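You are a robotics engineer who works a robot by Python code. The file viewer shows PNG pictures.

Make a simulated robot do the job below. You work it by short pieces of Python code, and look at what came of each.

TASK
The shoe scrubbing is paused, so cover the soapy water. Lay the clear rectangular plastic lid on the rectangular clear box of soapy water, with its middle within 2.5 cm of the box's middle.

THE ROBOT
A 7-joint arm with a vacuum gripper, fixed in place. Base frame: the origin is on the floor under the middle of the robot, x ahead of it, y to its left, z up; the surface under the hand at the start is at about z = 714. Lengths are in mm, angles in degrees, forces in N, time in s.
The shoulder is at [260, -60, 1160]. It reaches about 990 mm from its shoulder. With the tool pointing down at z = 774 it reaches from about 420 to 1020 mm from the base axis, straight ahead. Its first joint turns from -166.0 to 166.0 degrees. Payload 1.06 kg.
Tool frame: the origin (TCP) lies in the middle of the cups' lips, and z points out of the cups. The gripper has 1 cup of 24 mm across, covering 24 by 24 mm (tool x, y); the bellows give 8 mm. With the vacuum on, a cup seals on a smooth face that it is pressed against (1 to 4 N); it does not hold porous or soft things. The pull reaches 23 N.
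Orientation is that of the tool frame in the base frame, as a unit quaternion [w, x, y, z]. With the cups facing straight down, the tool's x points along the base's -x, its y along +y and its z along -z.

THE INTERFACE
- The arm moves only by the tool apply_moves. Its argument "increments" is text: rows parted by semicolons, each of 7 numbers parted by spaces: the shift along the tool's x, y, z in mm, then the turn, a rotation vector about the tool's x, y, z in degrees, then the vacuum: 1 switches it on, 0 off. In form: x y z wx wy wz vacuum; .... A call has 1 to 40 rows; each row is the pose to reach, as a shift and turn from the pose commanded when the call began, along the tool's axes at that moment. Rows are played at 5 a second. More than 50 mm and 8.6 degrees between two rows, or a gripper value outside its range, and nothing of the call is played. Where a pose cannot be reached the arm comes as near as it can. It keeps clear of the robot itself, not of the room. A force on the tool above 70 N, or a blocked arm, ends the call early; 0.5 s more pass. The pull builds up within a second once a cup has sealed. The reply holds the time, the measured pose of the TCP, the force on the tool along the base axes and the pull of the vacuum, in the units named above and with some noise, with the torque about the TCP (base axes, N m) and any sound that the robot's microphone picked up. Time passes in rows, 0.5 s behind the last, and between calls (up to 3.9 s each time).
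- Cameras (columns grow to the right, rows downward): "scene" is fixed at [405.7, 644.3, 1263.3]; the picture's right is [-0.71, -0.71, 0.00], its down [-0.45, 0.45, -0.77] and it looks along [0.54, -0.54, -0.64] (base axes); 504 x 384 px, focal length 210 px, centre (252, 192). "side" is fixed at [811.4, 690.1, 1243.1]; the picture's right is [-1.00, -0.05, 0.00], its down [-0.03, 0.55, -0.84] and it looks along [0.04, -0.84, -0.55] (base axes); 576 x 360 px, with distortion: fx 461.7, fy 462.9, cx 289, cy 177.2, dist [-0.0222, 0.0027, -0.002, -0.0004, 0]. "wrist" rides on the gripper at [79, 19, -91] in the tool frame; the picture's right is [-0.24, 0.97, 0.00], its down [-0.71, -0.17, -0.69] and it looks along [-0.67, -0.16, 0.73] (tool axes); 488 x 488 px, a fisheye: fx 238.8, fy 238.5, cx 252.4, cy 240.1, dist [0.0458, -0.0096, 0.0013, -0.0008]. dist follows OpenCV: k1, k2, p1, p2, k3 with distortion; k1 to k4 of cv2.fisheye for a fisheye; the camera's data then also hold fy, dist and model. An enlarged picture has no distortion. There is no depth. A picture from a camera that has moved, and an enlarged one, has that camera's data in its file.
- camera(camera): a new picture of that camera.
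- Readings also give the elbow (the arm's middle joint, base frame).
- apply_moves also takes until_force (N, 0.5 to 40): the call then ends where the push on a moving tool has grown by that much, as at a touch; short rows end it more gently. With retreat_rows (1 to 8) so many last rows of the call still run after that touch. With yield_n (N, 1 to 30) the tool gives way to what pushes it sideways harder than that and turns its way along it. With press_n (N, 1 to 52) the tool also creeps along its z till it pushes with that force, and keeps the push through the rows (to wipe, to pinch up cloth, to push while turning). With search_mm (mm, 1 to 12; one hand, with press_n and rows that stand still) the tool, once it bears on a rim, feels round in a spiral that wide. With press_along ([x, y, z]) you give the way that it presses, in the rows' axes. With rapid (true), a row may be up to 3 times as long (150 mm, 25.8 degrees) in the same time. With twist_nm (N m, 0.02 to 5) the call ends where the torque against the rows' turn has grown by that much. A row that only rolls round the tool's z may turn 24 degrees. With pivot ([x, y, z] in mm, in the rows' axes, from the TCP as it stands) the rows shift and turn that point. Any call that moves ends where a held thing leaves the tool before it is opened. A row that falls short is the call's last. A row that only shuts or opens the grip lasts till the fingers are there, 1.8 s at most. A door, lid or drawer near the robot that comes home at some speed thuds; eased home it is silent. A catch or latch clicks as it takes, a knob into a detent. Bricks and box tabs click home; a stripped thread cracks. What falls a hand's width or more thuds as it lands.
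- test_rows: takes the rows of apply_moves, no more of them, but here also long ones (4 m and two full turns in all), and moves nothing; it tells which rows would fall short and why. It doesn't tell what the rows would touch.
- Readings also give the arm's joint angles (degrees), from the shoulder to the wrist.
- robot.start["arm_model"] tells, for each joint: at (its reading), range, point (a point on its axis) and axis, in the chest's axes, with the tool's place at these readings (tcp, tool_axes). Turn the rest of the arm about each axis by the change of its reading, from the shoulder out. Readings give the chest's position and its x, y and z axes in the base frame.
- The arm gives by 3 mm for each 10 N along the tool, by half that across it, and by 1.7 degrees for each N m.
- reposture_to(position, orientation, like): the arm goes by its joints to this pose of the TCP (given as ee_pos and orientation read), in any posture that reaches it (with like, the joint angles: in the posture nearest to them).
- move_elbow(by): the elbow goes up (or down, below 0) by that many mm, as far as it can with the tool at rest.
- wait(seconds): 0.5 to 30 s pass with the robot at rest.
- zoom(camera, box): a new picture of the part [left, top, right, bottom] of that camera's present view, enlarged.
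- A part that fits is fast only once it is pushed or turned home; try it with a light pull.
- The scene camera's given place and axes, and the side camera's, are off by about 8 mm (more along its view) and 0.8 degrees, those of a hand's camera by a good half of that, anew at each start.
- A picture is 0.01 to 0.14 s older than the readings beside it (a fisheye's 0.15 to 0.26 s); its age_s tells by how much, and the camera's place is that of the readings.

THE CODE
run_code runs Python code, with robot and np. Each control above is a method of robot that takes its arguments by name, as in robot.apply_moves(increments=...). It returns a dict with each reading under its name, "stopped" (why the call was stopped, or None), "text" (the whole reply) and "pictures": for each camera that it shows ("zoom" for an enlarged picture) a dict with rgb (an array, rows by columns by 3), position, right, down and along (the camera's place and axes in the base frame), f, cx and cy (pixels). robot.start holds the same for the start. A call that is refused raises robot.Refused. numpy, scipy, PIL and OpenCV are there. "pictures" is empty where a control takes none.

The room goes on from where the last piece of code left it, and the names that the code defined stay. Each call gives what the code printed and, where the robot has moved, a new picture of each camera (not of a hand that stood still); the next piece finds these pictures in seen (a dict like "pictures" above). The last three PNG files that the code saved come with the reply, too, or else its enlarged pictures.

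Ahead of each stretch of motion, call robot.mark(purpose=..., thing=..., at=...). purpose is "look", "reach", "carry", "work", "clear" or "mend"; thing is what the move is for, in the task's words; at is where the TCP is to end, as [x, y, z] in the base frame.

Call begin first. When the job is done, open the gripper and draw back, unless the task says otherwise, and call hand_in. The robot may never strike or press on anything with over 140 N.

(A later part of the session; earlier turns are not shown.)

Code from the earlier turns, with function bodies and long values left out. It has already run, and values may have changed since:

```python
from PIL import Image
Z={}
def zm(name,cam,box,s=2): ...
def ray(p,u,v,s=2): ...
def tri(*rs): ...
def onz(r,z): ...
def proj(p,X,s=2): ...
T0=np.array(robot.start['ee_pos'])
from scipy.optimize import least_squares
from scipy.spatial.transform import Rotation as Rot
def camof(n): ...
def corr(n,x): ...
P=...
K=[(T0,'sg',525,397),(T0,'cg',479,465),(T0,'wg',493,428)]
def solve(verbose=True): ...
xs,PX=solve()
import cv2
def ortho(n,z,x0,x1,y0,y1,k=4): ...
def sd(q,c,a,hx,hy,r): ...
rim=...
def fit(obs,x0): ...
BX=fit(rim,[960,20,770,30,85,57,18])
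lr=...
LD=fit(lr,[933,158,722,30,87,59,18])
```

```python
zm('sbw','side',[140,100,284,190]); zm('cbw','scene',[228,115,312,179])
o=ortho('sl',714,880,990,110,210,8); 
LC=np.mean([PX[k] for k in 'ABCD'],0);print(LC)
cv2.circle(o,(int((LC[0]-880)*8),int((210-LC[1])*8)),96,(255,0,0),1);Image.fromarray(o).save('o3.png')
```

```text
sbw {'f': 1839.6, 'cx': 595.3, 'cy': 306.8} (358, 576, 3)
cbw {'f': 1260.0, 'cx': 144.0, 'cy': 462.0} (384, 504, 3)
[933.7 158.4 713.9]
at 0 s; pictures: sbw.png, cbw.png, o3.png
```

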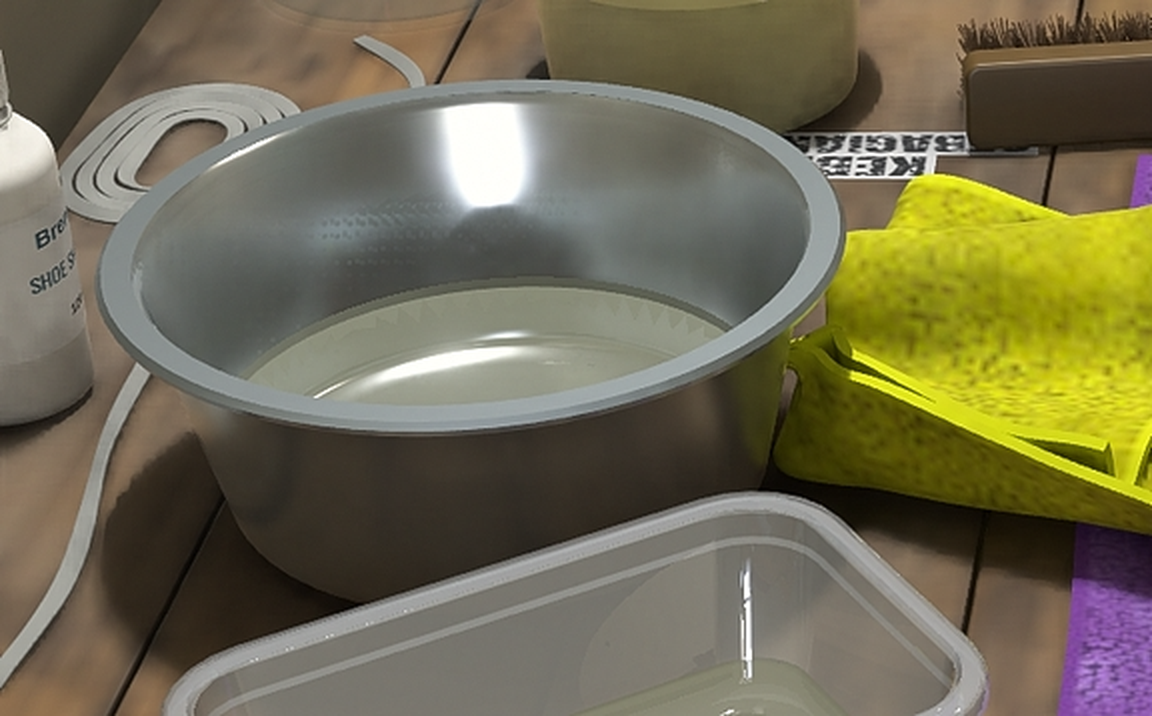

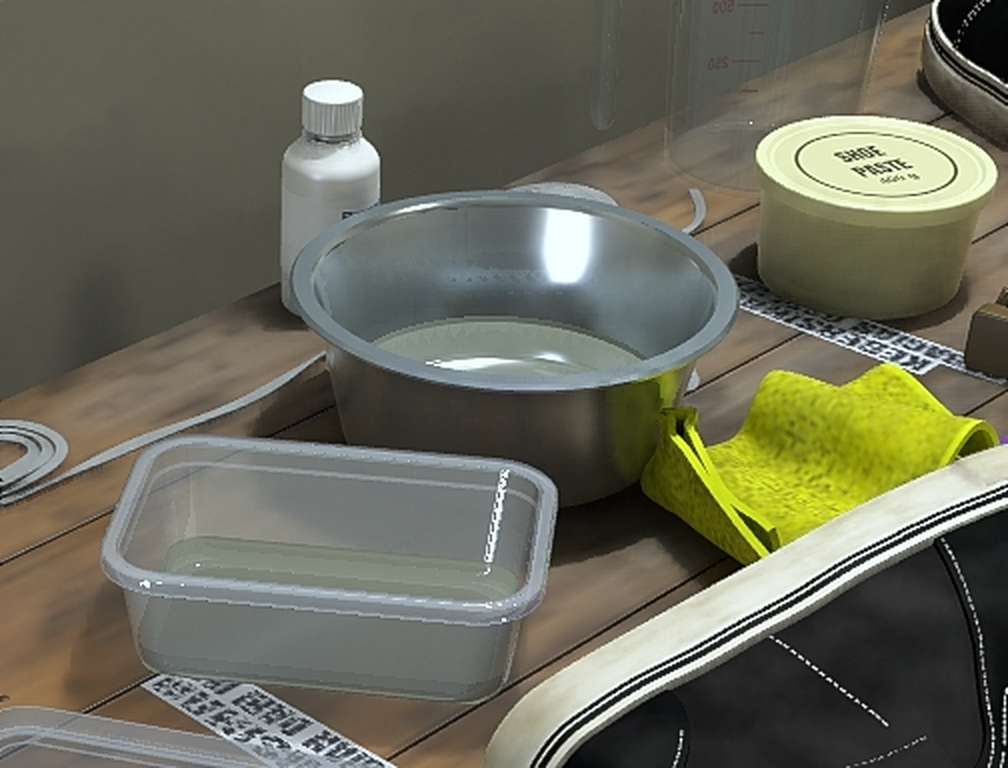

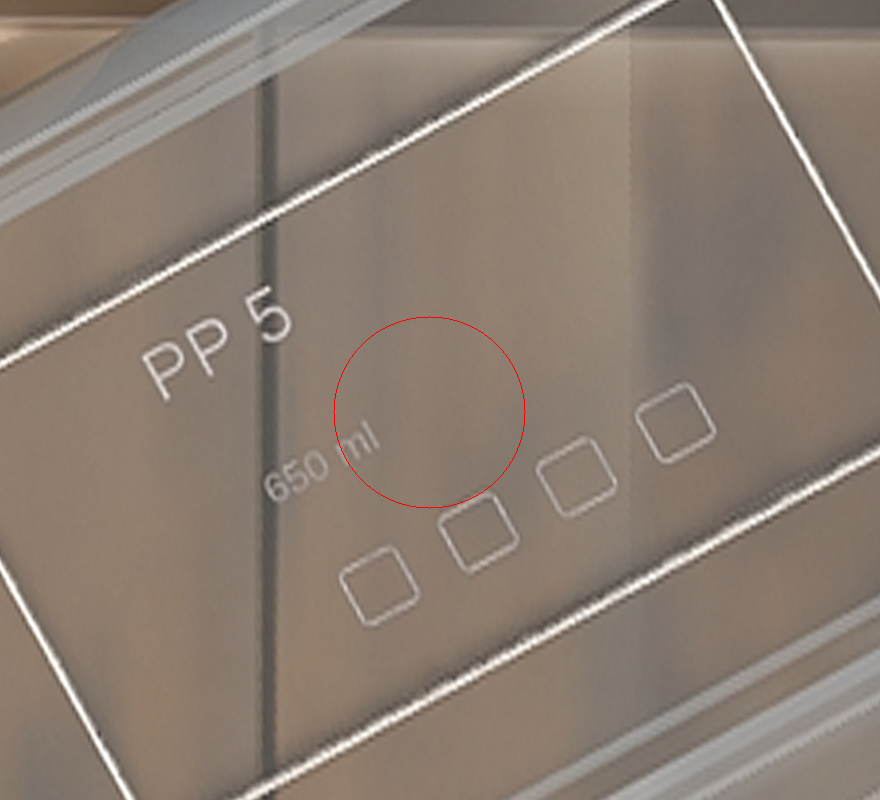

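```python
ob=[('sbw',98,280),('sbw',500,80),('sbw',846,225),('sbw',420,428),('sbw',200,392),('sbw',700,368),('sbw',250,130),('cbw',290,285),('cbw',490,190),('cbw',739,295),('cbw',540,387),('cbw',380,361)]
rs=[ray(corr(n,xs),u,v) for n,u,v in ob]
s=least_squares(lambda x:[np.linalg.norm(onz(r,x[2])[:2]-x[:2])-x[3] for r in rs],[1030,-170,790,100]);BW=s.x;print('bowl',BW,np.std(s.fun))
print('gap',min(sd(BW[:2]+BW[3]*np.array([np.cos(t),np.sin(t)]),BX[:2],BX[3],88,61,24) for t in np.linspace(0,6.28,200)))
print('shoe',tri(ray(corr('st',xs),492,234),ray(corr('ct',xs),218,218),ray(corr('w',xs),249,312)))
from scipy.interpolate import BSpline
R0=np.diag([-1.,1,-1])
def Ry(yaw): return Rot.from_euler('z',yaw,degrees=True).as_matrix()@R0
cmd=[np.array([660.,-257.,969.]),0.]
def rows(pts,vac):
    R=Ry(cmd[1]);out=[]
    for i,(p,y) in enumerate(pts):
        d=R.T@(np.array(p)-cmd[0]);w=Rot.from_matrix(R.T@Ry(y)).as_rotvec(degrees=True)
        out.append(' '.join('%.2f'%a for a in[*d,*w])+' %d'%(vac[i] if hasattr(vac,'__len__') else vac))
    return '; '.join(out)
def curve(ctrl,yaw,n):
    c=np.array([cmd[0]]+list(ctrl),float);k=min(3,len(c)-1)
    t=np.r_[np.zeros(k),np.linspace(0,1,len(c)-k+1),np.ones(k)]
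    q=BSpline(t,c,k)(np.linspace(0,1,600));L=np.r_[0,np.cumsum(np.linalg.norm(np.diff(q,axis=0),axis=1))]
    u=np.arange(1,n+1)/n;u=u*u*(3-2*u)
    return [(np.array([np.interp(a*L[-1],L,q[:,j]) for j in range(3)]),cmd[1]+a*(yaw-cmd[1])) for a in u]
G=np.array([934.,159.])
path=curve([[790,-50,960],[*G,900],[*G,738]],0,22)
for p,y in path:print(p)
print(robot.test_rows(increments=rows(path+[([*G,710],0),([*G,810],0),([990,8,810],6.4),([990,8,755],6.4),([960,8,900],6.4)],0))['text'])
```

```text
bowl [1048.  -162.2  787.9   97.4] 0.8929792369048923
gap 14.086503764388453
shoe (array([804.7, -41.9, 769. ]), [12.5, 9.6, 6.9])
[ 661.9 -254.   968.9]
[ 667.4 -245.2  968.4]
[ 676.1 -231.4  967.6]
[ 687.7 -213.1  966.3]
[ 701.9 -190.9  964.3]
[ 718.3 -165.3  961.4]
[ 736.6 -137.1  957.5]
[ 756.3 -106.8  952.3]
[777.1 -75.  945.6]
[798.5 -42.5 937.1]
[820.1  -9.8 926.6]
[841.5  22.2 913.8]
[862.   52.8 898.5]
[881.   81.1 880.5]
[897.9 106.  859.8]
[911.8 126.5 836.8]
[922.1 141.7 812.5]
[928.8 151.4 788.9]
[932.2 156.5 768. ]
[933.6 158.5 751.9]
[934.  159.  741.6]
[934. 159. 738.]
every row is in reach
at 0 s; pictures: scene, wrist, side
```

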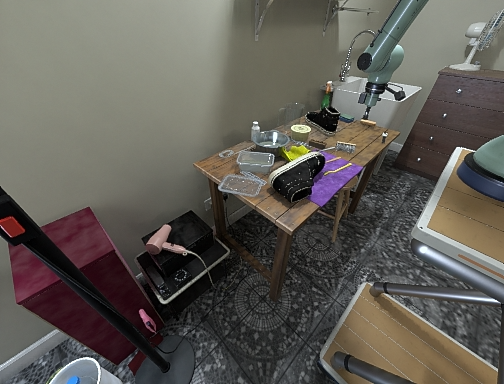

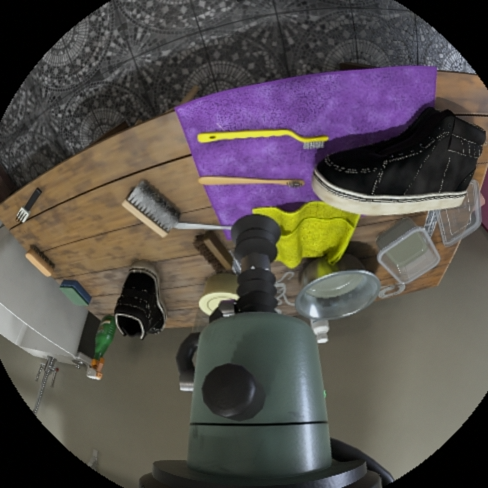

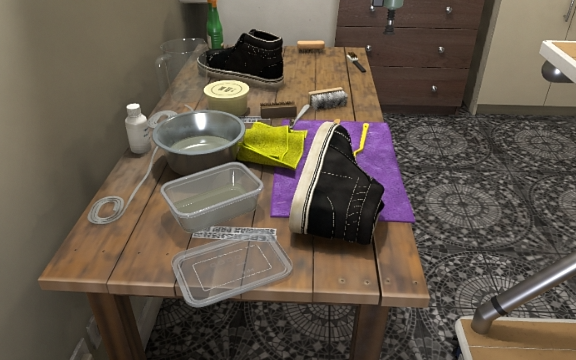

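```python
def go(pts,vac,**kw):
    r=robot.apply_moves(increments=rows(pts,vac),**kw);print(r['text'])
    if r['stopped']: cmd[0]=np.array(r['ee_pos'],float)
    else: cmd[0]=np.array(pts[-1][0],float)
    cmd[1]=pts[-1][1];return r
robot.mark(purpose='reach',thing='clear rectangular plastic lid',at=[934,159,714])
r=go(path,0)
zm('sl2','side',[165,225,301,310]);zm('cc2','scene',[205,140,289,204]);zm('wl2','wrist',[110,90,390,370])
for n in('sl2','cc2'):print(proj(corr(n,xs),r['ee_pos']))
for k in 'ABCD':print(k,proj(corr('wl2',xs),PX[k]))
```

```text
time: 5.4
ee_pos: [934.4, 160.7, 739.3]
orientation: [-0.001, 0.0, 1.0, 0.0]
force: [0.3, -0.6, 0.9]
moment: [0.03, -0.02, -0.01]
pull: 0.0
joint angles: [-21.6, 83.1, 4.7, 52.1, -6.6, 45.0, 26.8]
elbow: [644.9, 95.9, 1171.5]
joints allow a turn about the tool's z of: [160.0, -230.0]
chest position: [261.1, 0.6, 1159.1]
chest axes: [[1.0, 0.0, -0.0013], [0.0, 1.0, -0.0003], [0.0013, 0.0003, 1.0]]
sl2 {'f': 1936.6, 'cx': 523.6, 'cy': -200.1} (358, 576, 3)
cc2 {'f': 1260.0, 'cx': 282.0, 'cy': 312.0} (384, 504, 3)
wl2 {'f': 322.7, 'cx': 249.1, 'cy': 266.0} (488, 488, 3)
[553.  256.6]
[424.2 490.9]
A [555.6 616.3]
B [183.3 344.4]
C [401.3  75.6]
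D [762.5 501.1]
at 5 s; pictures: scene, wrist, side, sl2.png, cc2.png, wl2.png
```

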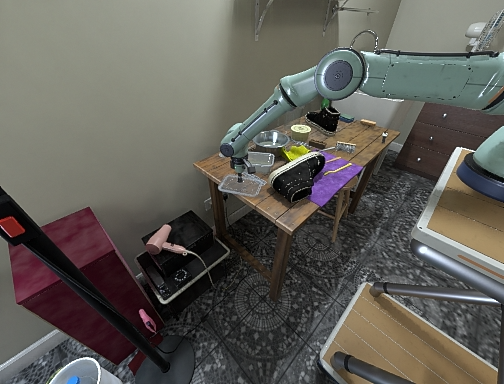

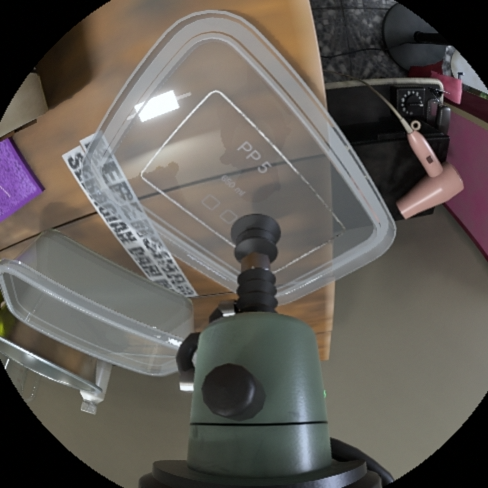

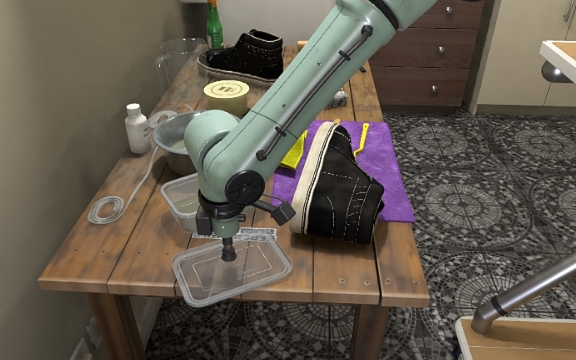

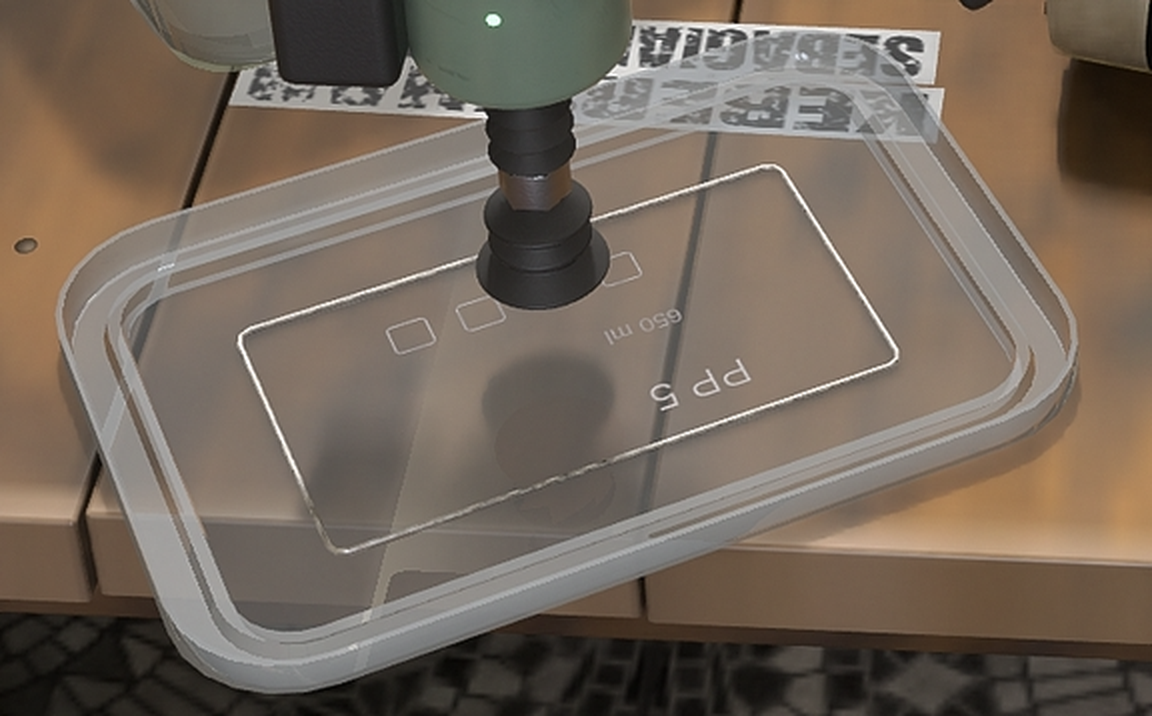

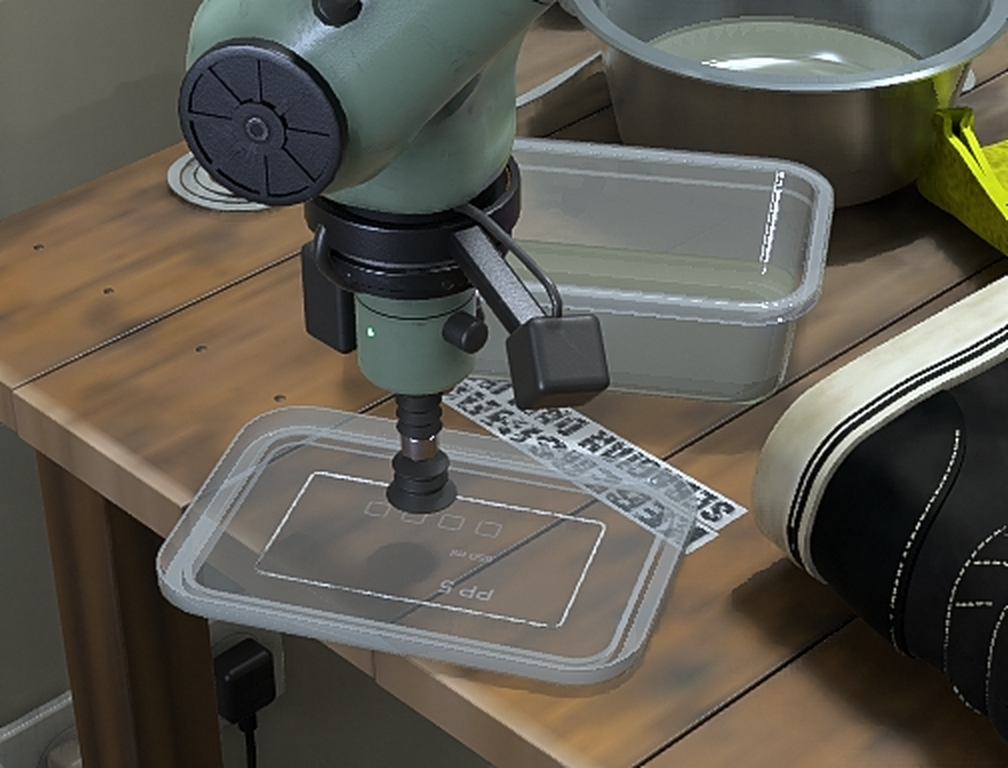

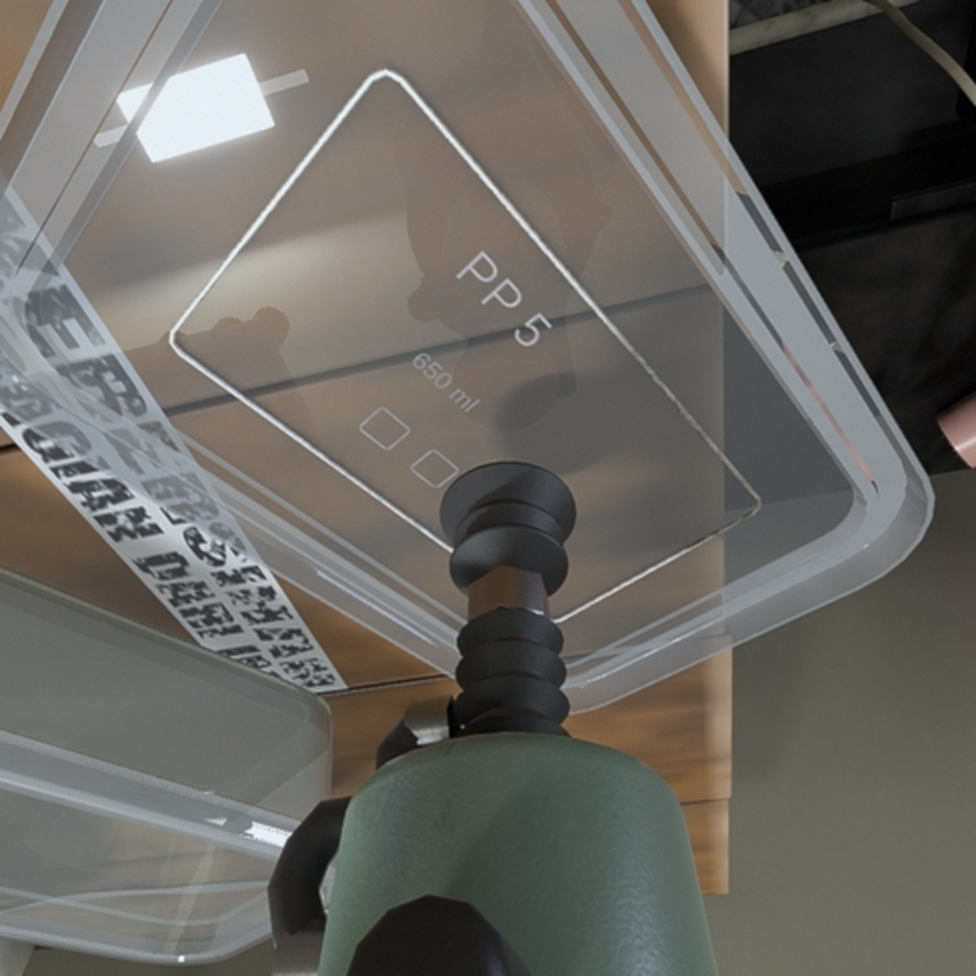

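```python
T1=np.array(r['ee_pos'])
K+=[(T1,'sl2',543,261),(T1,'cc2',421,492),(T1,'wl2',508,511)]
P['B'][1].append(('wl2',168,342));P['C'][1].append(('wl2',384,62));P['D'][1].append(('wl2',763,505))
xs,PX=solve()
LC=np.mean([PX[k] for k in 'ABCD'],0);d=PX['A']-PX['B']+PX['D']-PX['C'];LA=np.degrees(np.arctan2(d[1],d[0]));print(LC,LA)
BX=fit(rim,BX);LD=fit(lr,LD)
```

```text
A [996.2 158.1 715.8] [0.1, 0.3, 0.3]
B [898.4 103.7 716. ] [0.3, 0.7, 0.0]
C [868.  158.  715.9] [0.6, 0.6, 0.7, 0.2]
D [966.3 212.9 716. ] [0.7, 0.5, 0.2, 0.3]
p1 [1013.    91.3  714.4] [0.1, 0.2]
p2 [868.2  60.6 714.5] [0.3, 0.4]
n0 [1043.5  135.2  714.5] [0.3, 0.2, 0.1]
n1 [757.  178.8 714.7] [0.2, 0.4, 0.3]
n2 [718.7 179.7 714.1] [0.2, 0.4, 0.5]
n3 [686.8 175.3 714.5] [0.1, 0.3, 0.2]
n4 [643.7 177.6 714.5] [0.1, 0.1, 0.1]
n5 [1151.3  135.5  714.5] [0.1, 0.1]
n6 [1199.8  135.2  714.5] [0.4, 0.1]
c1 [620.4  29.6 718.4] [0.5, 0.5, 0.1]
c2 [ 623.3 -359.9  717.9] [1.1, 0.4, 0.3]
c3 [ 884.3 -363.2  717.2] [0.4, 0.1]
hole [ 678.5 -321.4  725.1] [0.6, 0.7, 0.2]
fn [ 640.3 -879.6  714.4] [0.3, 0.4]
K sg 0.14707177312816916
K cg 0.5974854884139069
K wg 0.8197310454412036
K sl2 0.739211747434969
K cc2 0.48274245821670114
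K wl2 0.6212712347653887
[[-1.41, -1.36, 0.65, -0.51, 0.05, 0.0], [13.48, -4.2, 1.91, 0.39, 0.28, -0.36], [-2.03, 1.28, 3.05, -0.1, -0.03, 0.18]] [714.5 715.9]
[932.2 158.2 715.9] 29.16621879092583
[988.4   9.1 764.3  35.5  81.4  54.4  22. ] 0.7579698057577424
[932.3 157.7 722.9  28.8  86.8  60.2  24.5] 0.702694737577507
at 5 s; pictures: none, as the robot has not moved
```

```python
pts=[([933.2,158.3,733],0),([932.6,157.8,728],0)]+[([932.3,157.5,z],0) for z in(723,719,716,714,712,710,708)]
r=go(pts,[0,0]+[1]*7,until_force=3.5)
```

```text
time: 7.4
ee_pos: [931.1, 158.6, 716.2]
orientation: [-0.001, 0.0, 1.0, 0.0]
force: [0.2, -0.5, 0.3]
moment: [-0.01, 0.01, 0.02]
pull: 22.5
joint angles: [-21.5, 85.9, 4.9, 50.0, -7.0, 44.4, 26.8]
elbow: [646.1, 95.2, 1150.4]
joints allow a turn about the tool's z of: [160.0, -230.0]
chest position: [260.6, 0.4, 1159.3]
chest axes: [[1.0, 0.0, -0.0009], [0.0, 1.0, -0.0001], [0.0009, 0.0001, 1.0]]
stopped in row 7: the force on the tool changed by as much as was asked; the commanded pose now lies on the row's line, as far along as the tool got
at 7 s; pictures: scene, wrist, side
```

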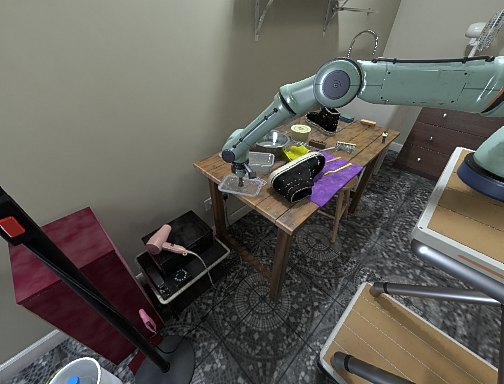

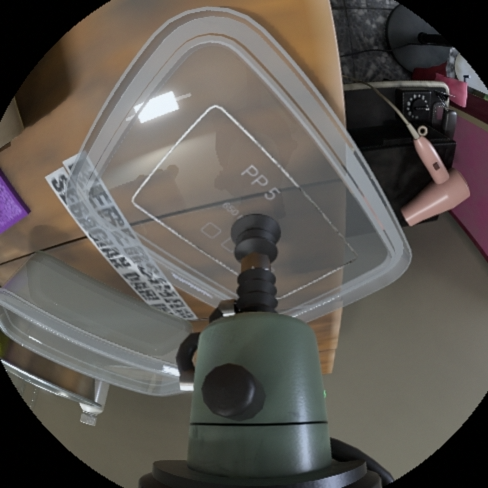

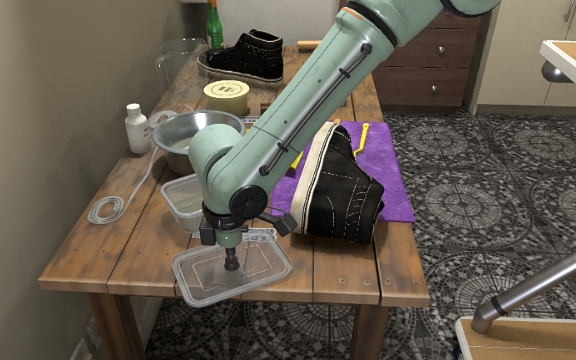

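```python
Tg=np.array(r['ee_pos']);yaw=BX[3]-LA
tgt=BX[:2]+(Tg-LC)[:2]
path=curve([[*Tg[:2],775],[*(Tg[:2]+.1*(tgt-Tg[:2])),815],[*tgt,825],[*tgt,784]],yaw,15)
for p,y in path:print(p,round(y,1))
robot.mark(purpose='carry',thing='clear rectangular plastic lid',at=[float(tgt[0]),float(tgt[1]),765])
r=go(path,1)
zm('sb3','side',[148,145,284,230]);zm('cc3','scene',[215,125,299,189]);zm('wl3','wrist',[70,20,430,380])
```

```text
[931.1 158.6 719.3] 0.1
[931.1 158.5 728. ] 0.3
[931.3 157.9 741.4] 0.7
[932.  156.1 758.6] 1.1
[934.1 150.7 778.1] 1.6
[939.  137.6 795.4] 2.2
[946.5 117.8 806.1] 2.9
[954.7  95.9 812.4] 3.5
[963.   73.9 815.8] 4.1
[971.   52.8 816.2] 4.7
[978.1  34.1 813.2] 5.2
[983.6  19.5 805.8] 5.7
[986.5  11.7 795.5] 6.0
[987.2   9.7 787.1] 6.3
[987.3   9.5 784. ] 6.3
time: 10.6
ee_pos: [988.5, 9.4, 784.7]
orientation: [-0.003, -0.054, 0.999, 0.0]
force: [0.5, -0.1, 1.0]
moment: [-0.01, -0.03, 0.0]
pull: 23.9
joint angles: [-7.8, 81.3, 7.6, 48.1, -9.7, 51.3, 8.9]
elbow: [671.3, 0.8, 1184.0]
joints allow a turn about the tool's z of: [180.0, -200.0]
chest position: [260.7, 0.2, 1159.3]
chest axes: [[1.0, -0.0001, -0.001], [0.0001, 1.0, 0.0], [0.001, 0.0, 1.0]]
sb3 {'f': 1947.9, 'cx': 596.5, 'cy': 135.3} (358, 576, 3)
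cc3 {'f': 1260.0, 'cx': 222.0, 'cy': 402.0} (384, 504, 3)
wl3 {'f': 113.8, 'cx': 243.8, 'cy': 243.8} (488, 488, 3)
at 11 s; pictures: scene, wrist, side, sb3.png, cc3.png, wl3.png
```

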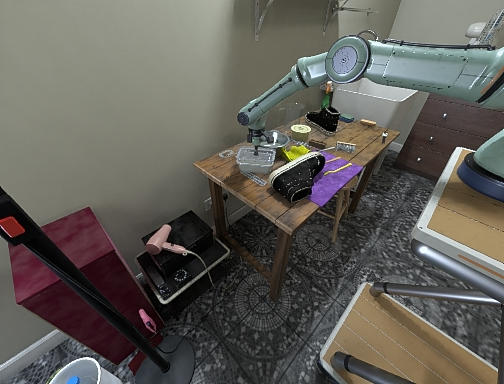

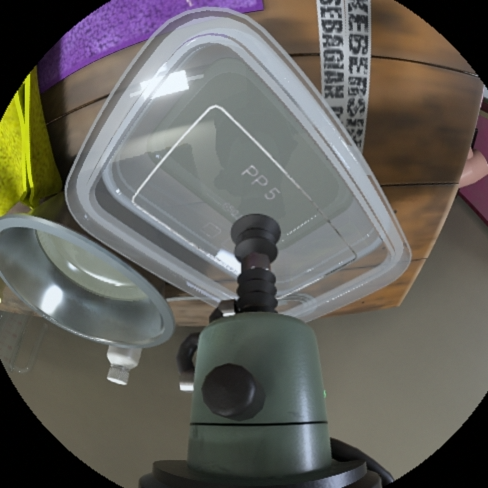

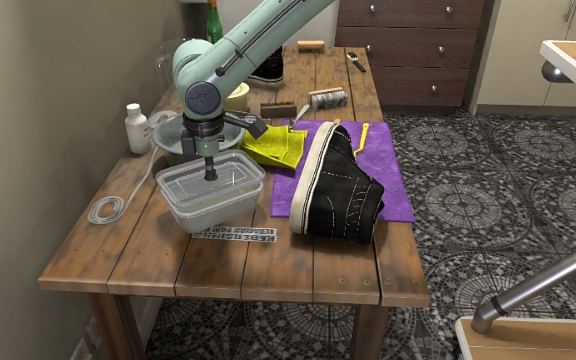

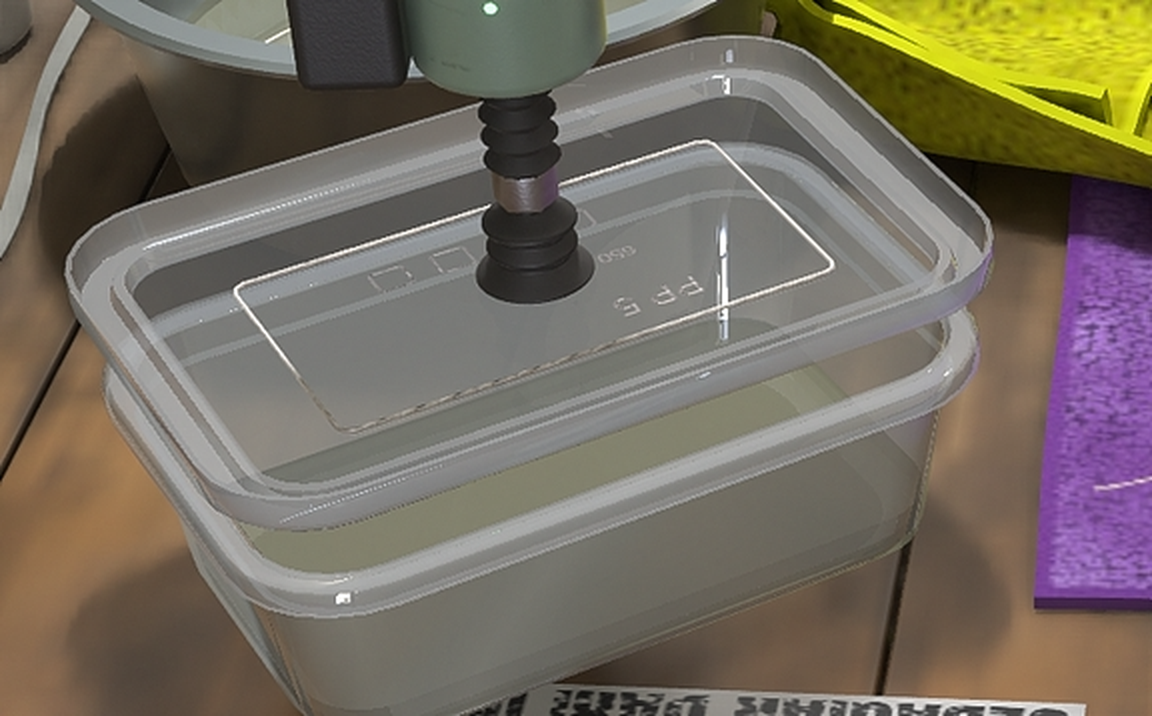

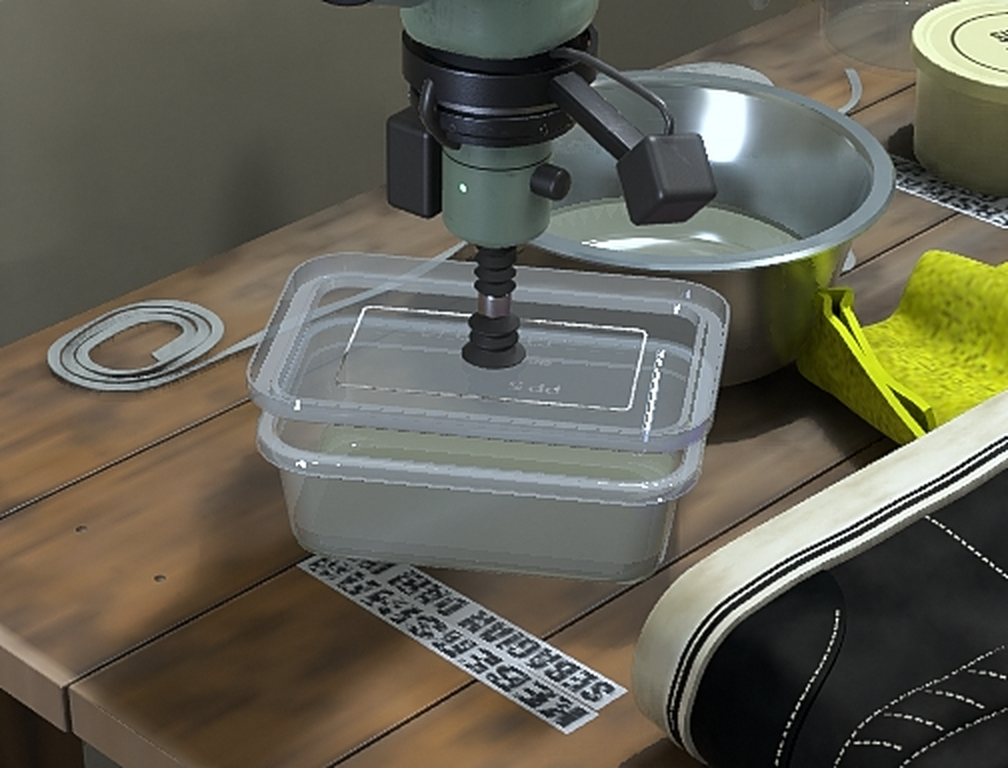

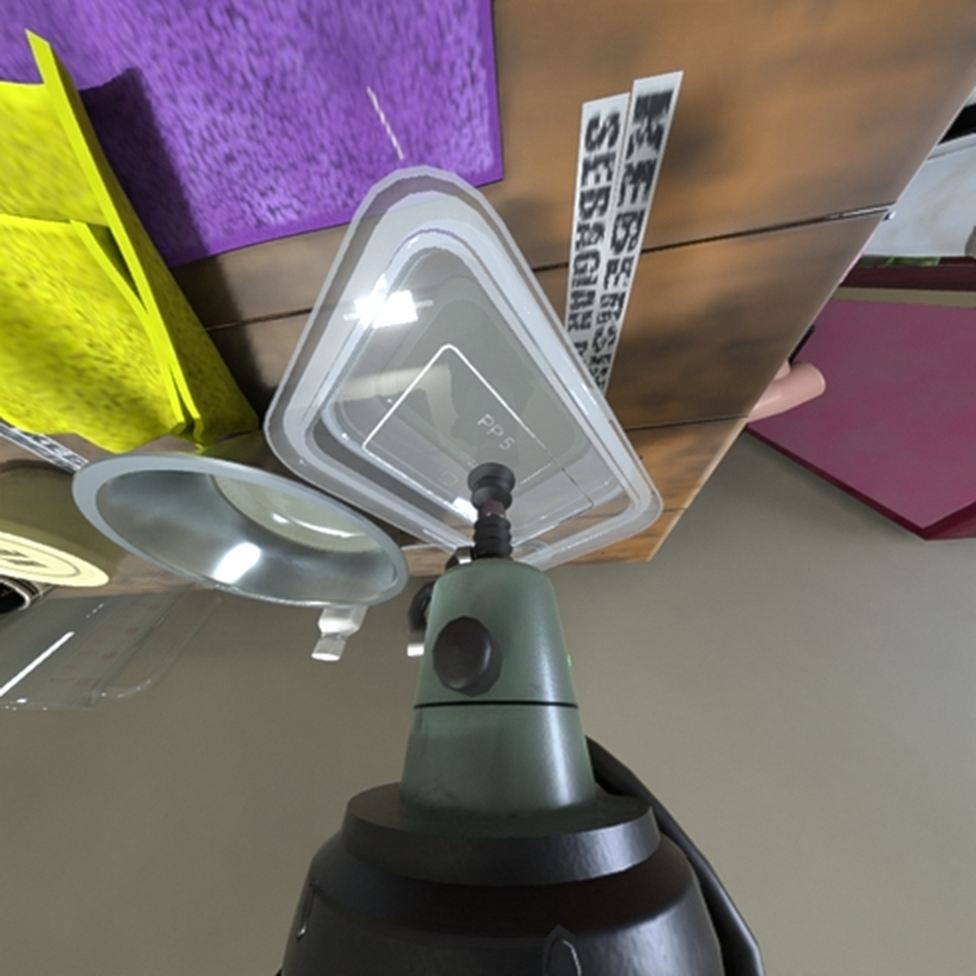

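```python
def lidpose(ns,S,nc,C):
    Q=[tri(ray(corr(ns,xs),*a),ray(corr(nc,xs),*b)) for a,b in zip(S,C)]
    for q in Q:print(q)
    Q=np.array([q[0] for q in Q]);d=Q[0]-Q[1]+Q[3]-Q[2]
    print(Q.mean(0),np.degrees(np.arctan2(d[1],d[0])));return Q.mean(0)
L3=lidpose('sb3',[(232,288),(708,138),(838,268),(338,434)],'cc3',[(364,306),(647,329),(633,411),(335,385)])
print(tri(ray(corr('sb3',xs),535,271),ray(corr('cc3',xs),494,352)),BX)
def outline(c,z,a,hx,hy,r):
    o=[]
    for k,(sx,sy) in enumerate([(1,1),(-1,1),(-1,-1),(1,-1)]):
        for t in np.linspace(k*90,k*90+90,10):o.append([sx*(hx-r)+r*np.cos(np.radians(t)),sy*(hy-r)+r*np.sin(np.radians(t)),0])
    return Rot.from_euler('z',a,degrees=True).apply(o)+[*c,z]
for n in('sb','cc'):
    im=np.array(Image.open(n+'.png'));p=corr(n,xs)
    for e in(-3,3.5):
        cv2.polylines(im,[np.int32([proj(p,q) for q in outline(BX[:2],BX[2],BX[3],*(BX[4:]+e))])],True,(255,0,0),1)
    Image.fromarray(im).save('ov'+n+'.png')
```

```text
(array([1051.2,   17.8,  784.6]), [0.3, 0.3])
(array([960.4, -48.1, 784.5]), [0.0, 0.0])
(array([925. ,  -0.2, 782.5]), [0.0, 0.0])
(array([1017.7,   64.9,  781.9]), [0.4, 0.4])
[988.6   8.6 783.4] 35.506681276565054
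(array([988.3,   9. , 785.5]), [0.1, 0.1]) [988.4   9.1 764.3  35.5  81.4  54.4  22. ]
at 11 s; pictures: ovsb.png, ovcc.png
```

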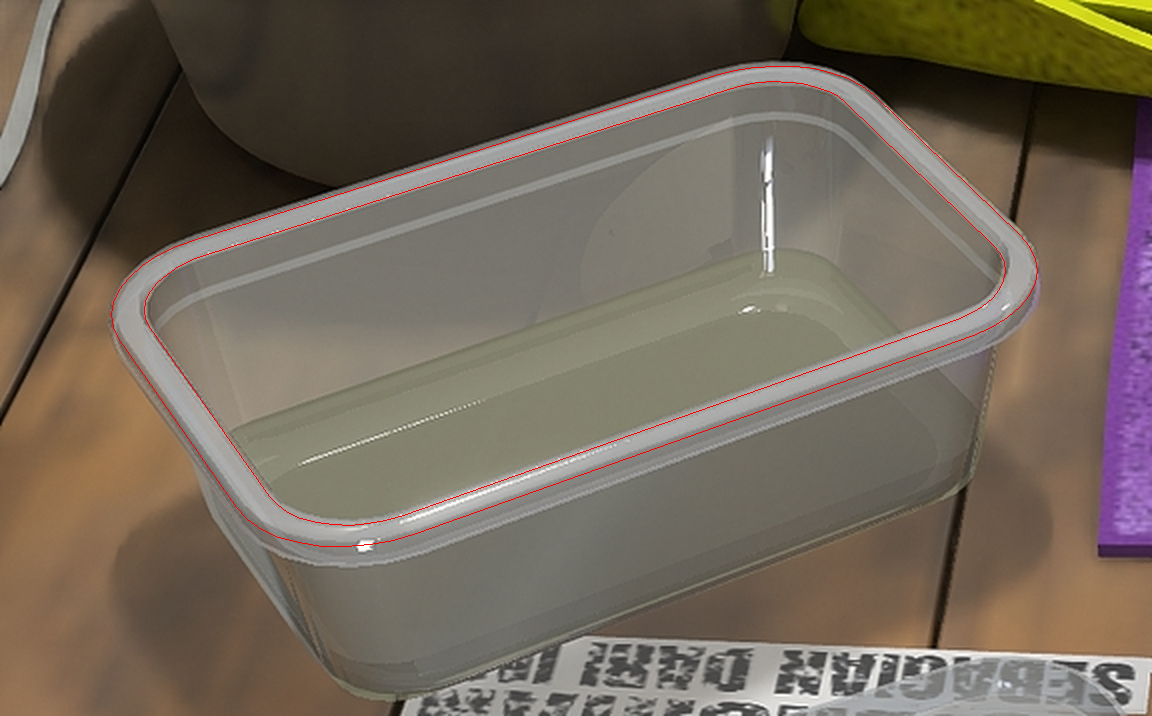

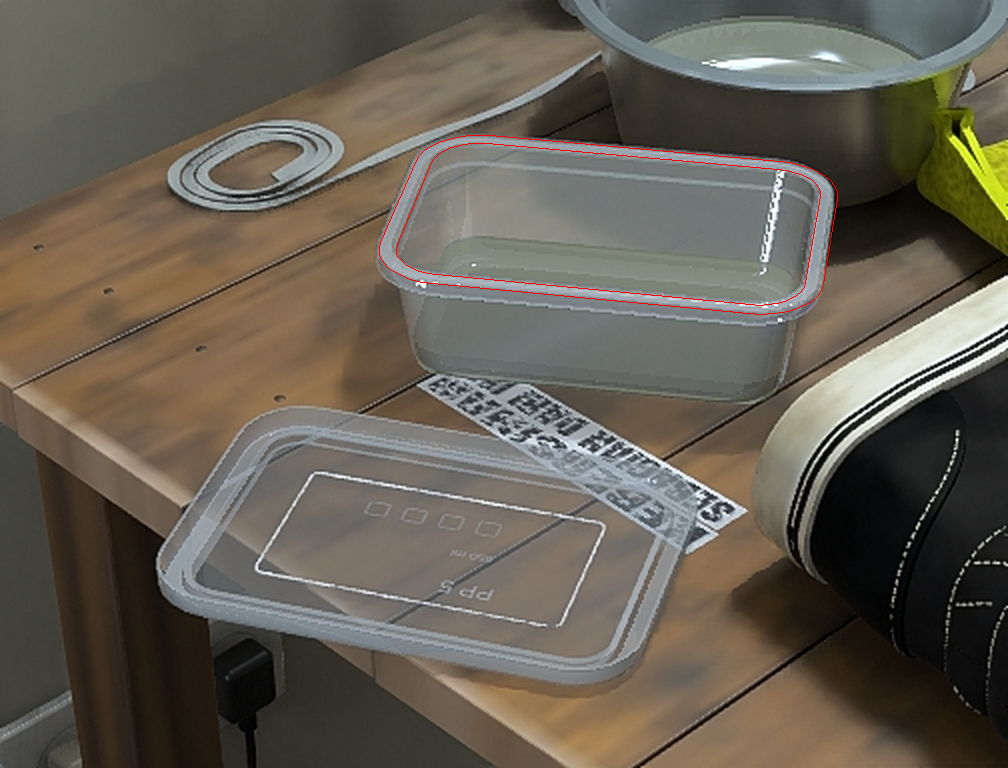

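```python
c=cmd[0][:2]+[0,0.2]
r=go([([*c,z],yaw) for z in(780,775,771,768,766,764.5,763,761.5,760,758.5,757)],1,until_force=2.5)
zm('sb4','side',[148,155,276,235]);zm('cc4','scene',[215,125,299,189])
```

```text
time: 12.1
ee_pos: [989.7, 10.1, 770.0]
orientation: [-0.002, -0.054, 0.999, 0.0]
force: [0.1, 1.0, 0.4]
moment: [0.0, -0.03, 0.02]
pull: 22.9
joint angles: [-7.8, 83.2, 7.9, 46.3, -10.1, 51.1, 8.9]
elbow: [671.0, 1.6, 1168.9]
joints allow a turn about the tool's z of: [180.0, -200.0]
chest position: [260.6, 0.3, 1159.3]
chest axes: [[1.0, 0.0, -0.0009], [0.0, 1.0, 0.0], [0.0009, 0.0, 1.0]]
stopped in row 5: the force on the tool changed by as much as was asked; the commanded pose now lies on the row's line, as far along as the tool got
sb4 {'f': 2065.5, 'cx': 633.3, 'cy': 99.1} (358, 576, 3)
cc4 {'f': 1260.0, 'cx': 222.0, 'cy': 402.0} (384, 504, 3)
at 12 s; pictures: scene, wrist, side, sb4.png, cc4.png
```

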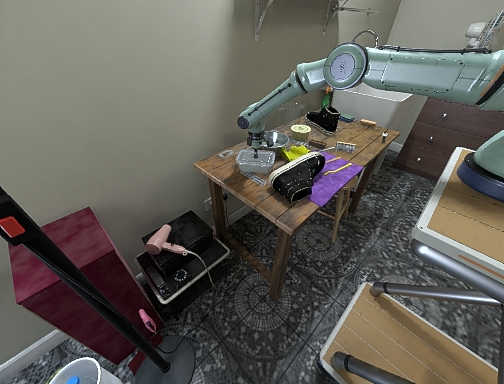

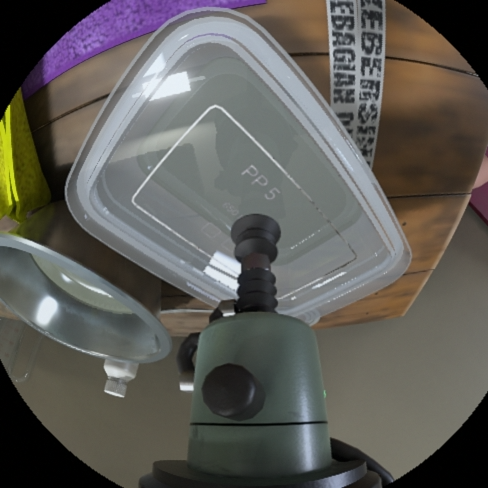

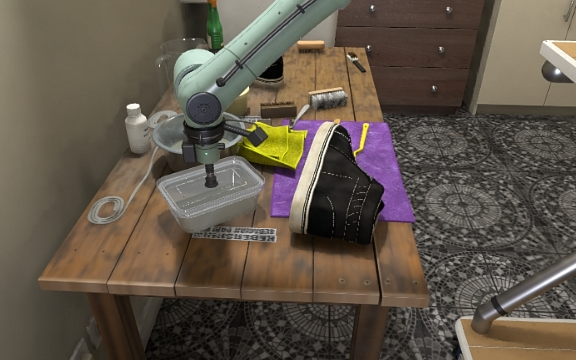

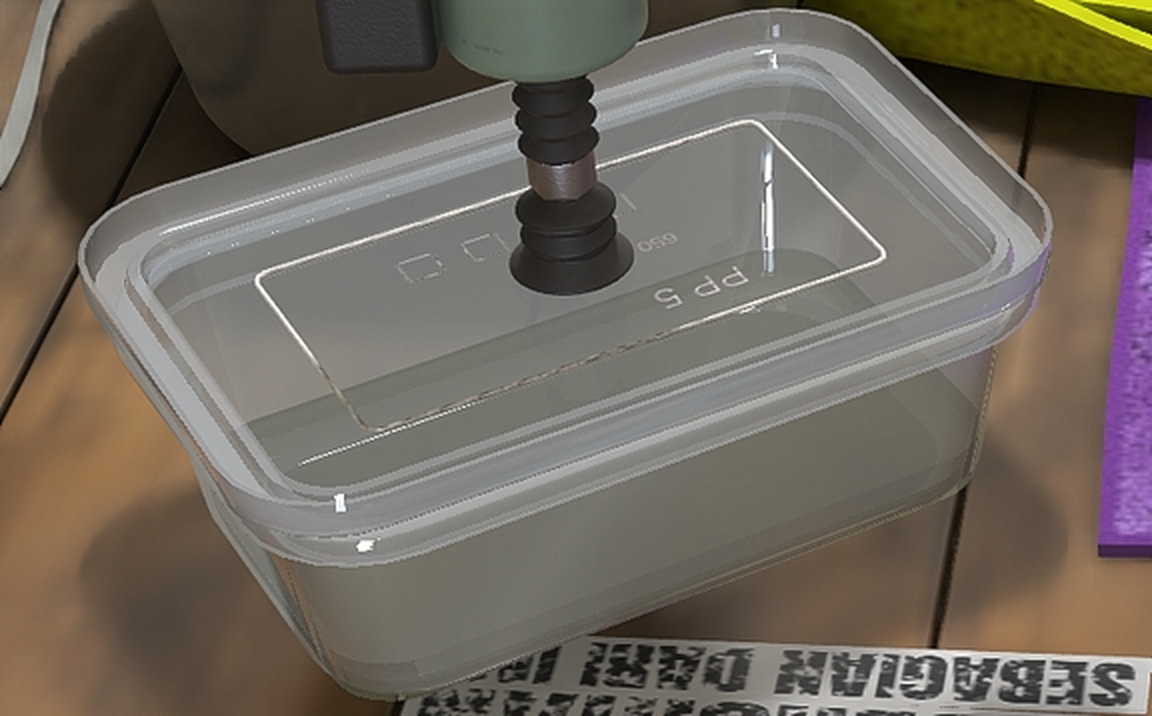

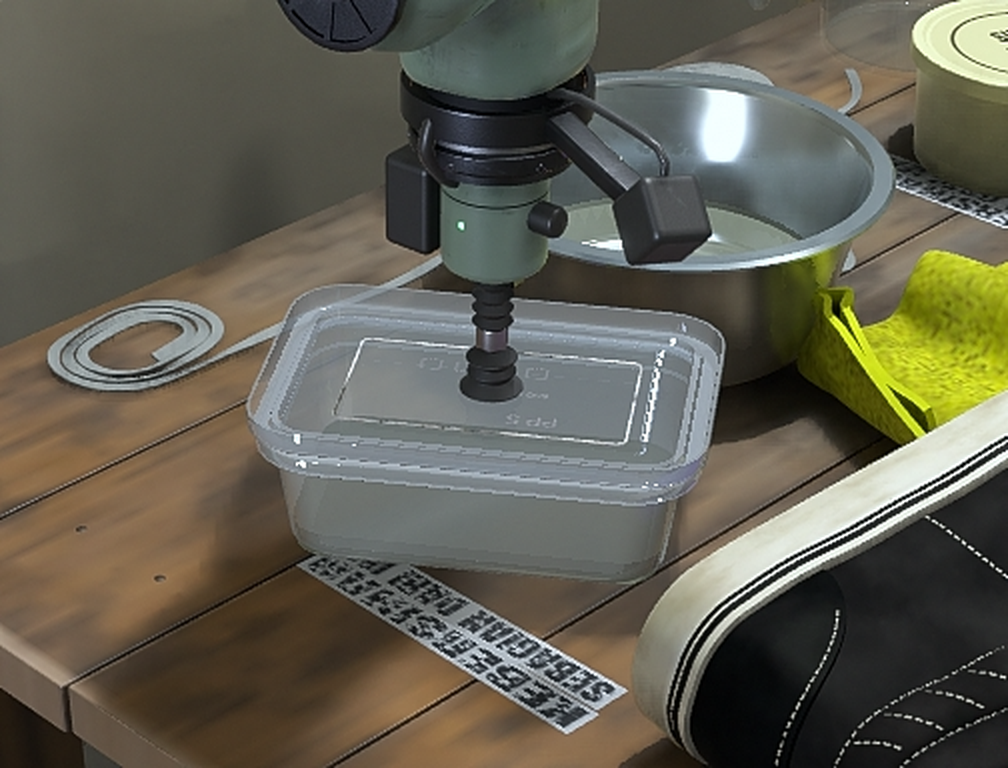

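```python
L4=lidpose('sb4',[(252,277),(755,118),(890,257),(367,433)],'cc4',[(361,338),(642,362),(628,445),(333,417)])
print(tri(ray(corr('sb4',xs),572,261),ray(corr('cc4',xs),492,385)))
print(robot.camera(camera='side')['text'])
```

```text
(array([1051.9,   18.9,  770.6]), [0.4, 0.4])
(array([960.5, -46.5, 770.4]), [0.1, 0.1])
(array([925.6,   0.7, 767.9]), [0.1, 0.1])
(array([1017.6,   66.4,  768.5]), [0.3, 0.3])
[988.9   9.9 769.4] 35.578700834390794
(array([989.1,   8.9, 770.6]), [0.1, 0.1])
taken
at 12 s; pictures: none, as the robot has not moved
```

```python
c=cmd[0].copy()
r=go([(c+[-.15,-.15,-1],yaw),(c+[-.3,-.3,-2.2],yaw)],1)
zm('sb5','side',[148,155,276,235])
```

```text
time: 12.7
ee_pos: [989.3, 9.9, 769.8]
orientation: [-0.002, -0.054, 0.999, -0.001]
force: [0.4, 0.4, 5.3]
moment: [0.0, -0.03, -0.02]
pull: 22.9
joint angles: [-7.8, 83.2, 7.8, 46.5, -10.1, 51.0, 8.9]
elbow: [671.0, 1.6, 1168.9]
joints allow a turn about the tool's z of: [180.0, -200.0]
chest position: [261.0, -0.3, 1160.1]
chest axes: [[1.0, 0.0, -0.0008], [0.0, 1.0, 0.0], [0.0008, 0.0, 1.0]]
sb5 {'f': 2065.5, 'cx': 633.3, 'cy': 99.1} (358, 576, 3)
at 13 s; pictures: scene, wrist, side, sb5.png
```

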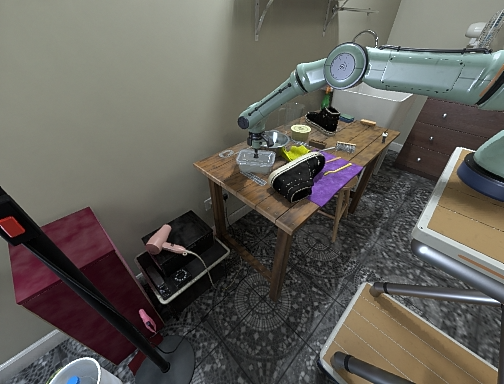

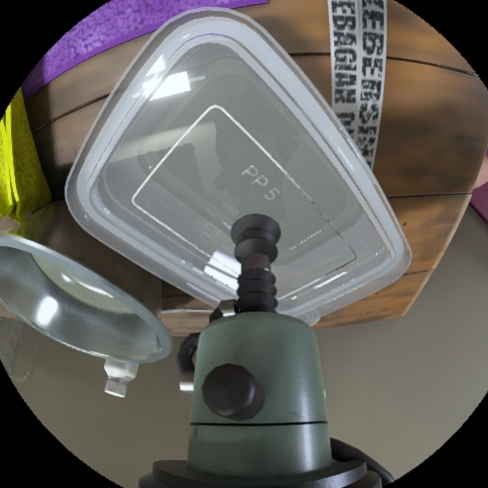

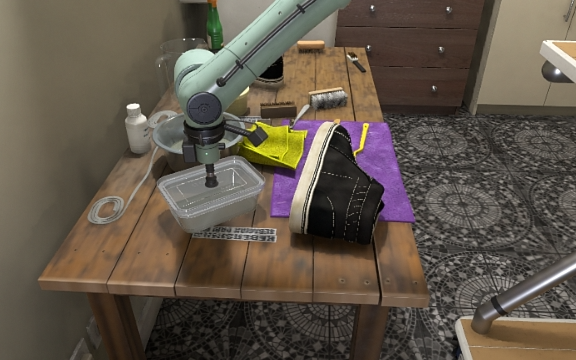

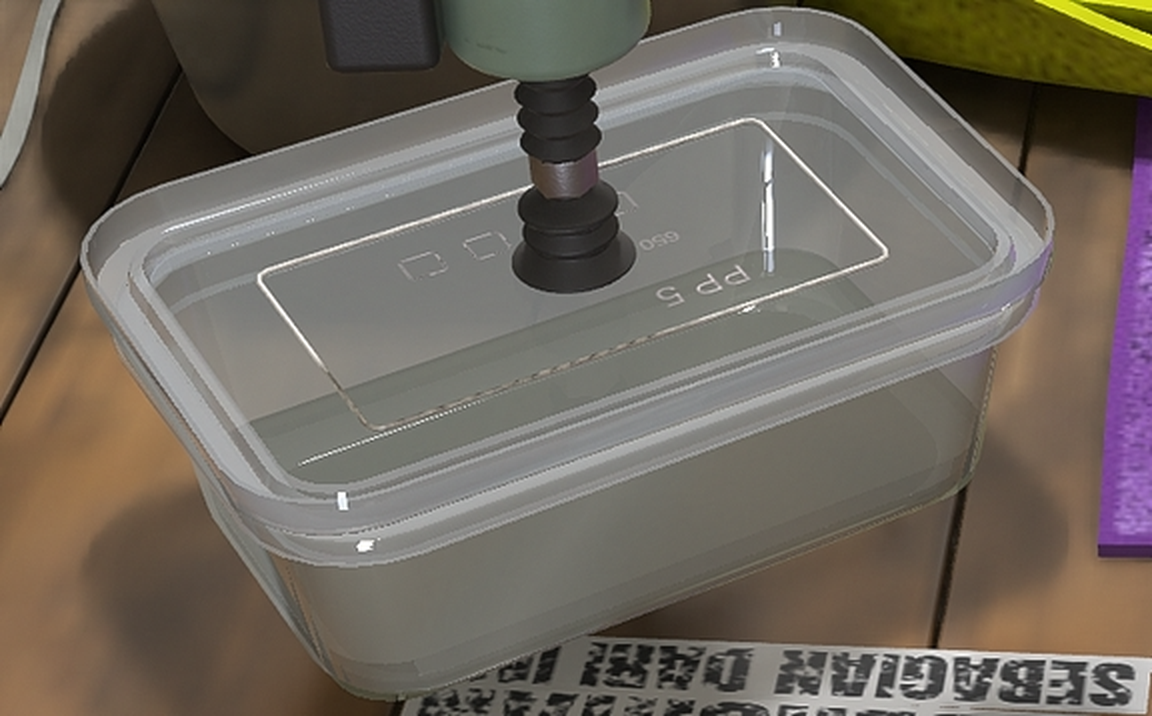

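```python
c=cmd[0].copy();end=[940,0,915]
robot.mark(purpose='clear',thing='clear rectangular plastic lid',at=end)
pts=[(c,yaw)]*3+curve([c+[0,0,60],c+[0,0,110],end],yaw,10)
r=go(pts,0)
zm('sb6','side',[148,155,276,235]);zm('cc6','scene',[215,125,299,189]);zm('wl6','wrist',[160,60,360,260])
```

```text
time: 16.2
ee_pos: [938.7, 0.2, 914.1]
orientation: [-0.002, -0.054, 0.999, 0.0]
force: [-0.4, -0.4, -0.7]
moment: [-0.01, -0.01, -0.01]
pull: 0.1
joint angles: [-8.2, 59.9, 4.6, 73.0, -5.5, 47.4, 8.0]
elbow: [634.1, -3.3, 1332.4]
joints allow a turn about the tool's z of: [190.0, -210.0]
chest position: [261.6, 0.4, 1159.5]
chest axes: [[1.0, 0.0, -0.0014], [0.0, 1.0, 0.0], [0.0014, 0.0, 1.0]]
sb6 {'f': 2065.5, 'cx': 633.3, 'cy': 99.1} (358, 576, 3)
cc6 {'f': 1260.0, 'cx': 222.0, 'cy': 402.0} (384, 504, 3)
wl6 {'f': 450.0, 'cx': 222.6, 'cy': 446.1} (488, 488, 3)
at 16 s; pictures: scene, wrist, side, sb6.png, cc6.png, wl6.png
```

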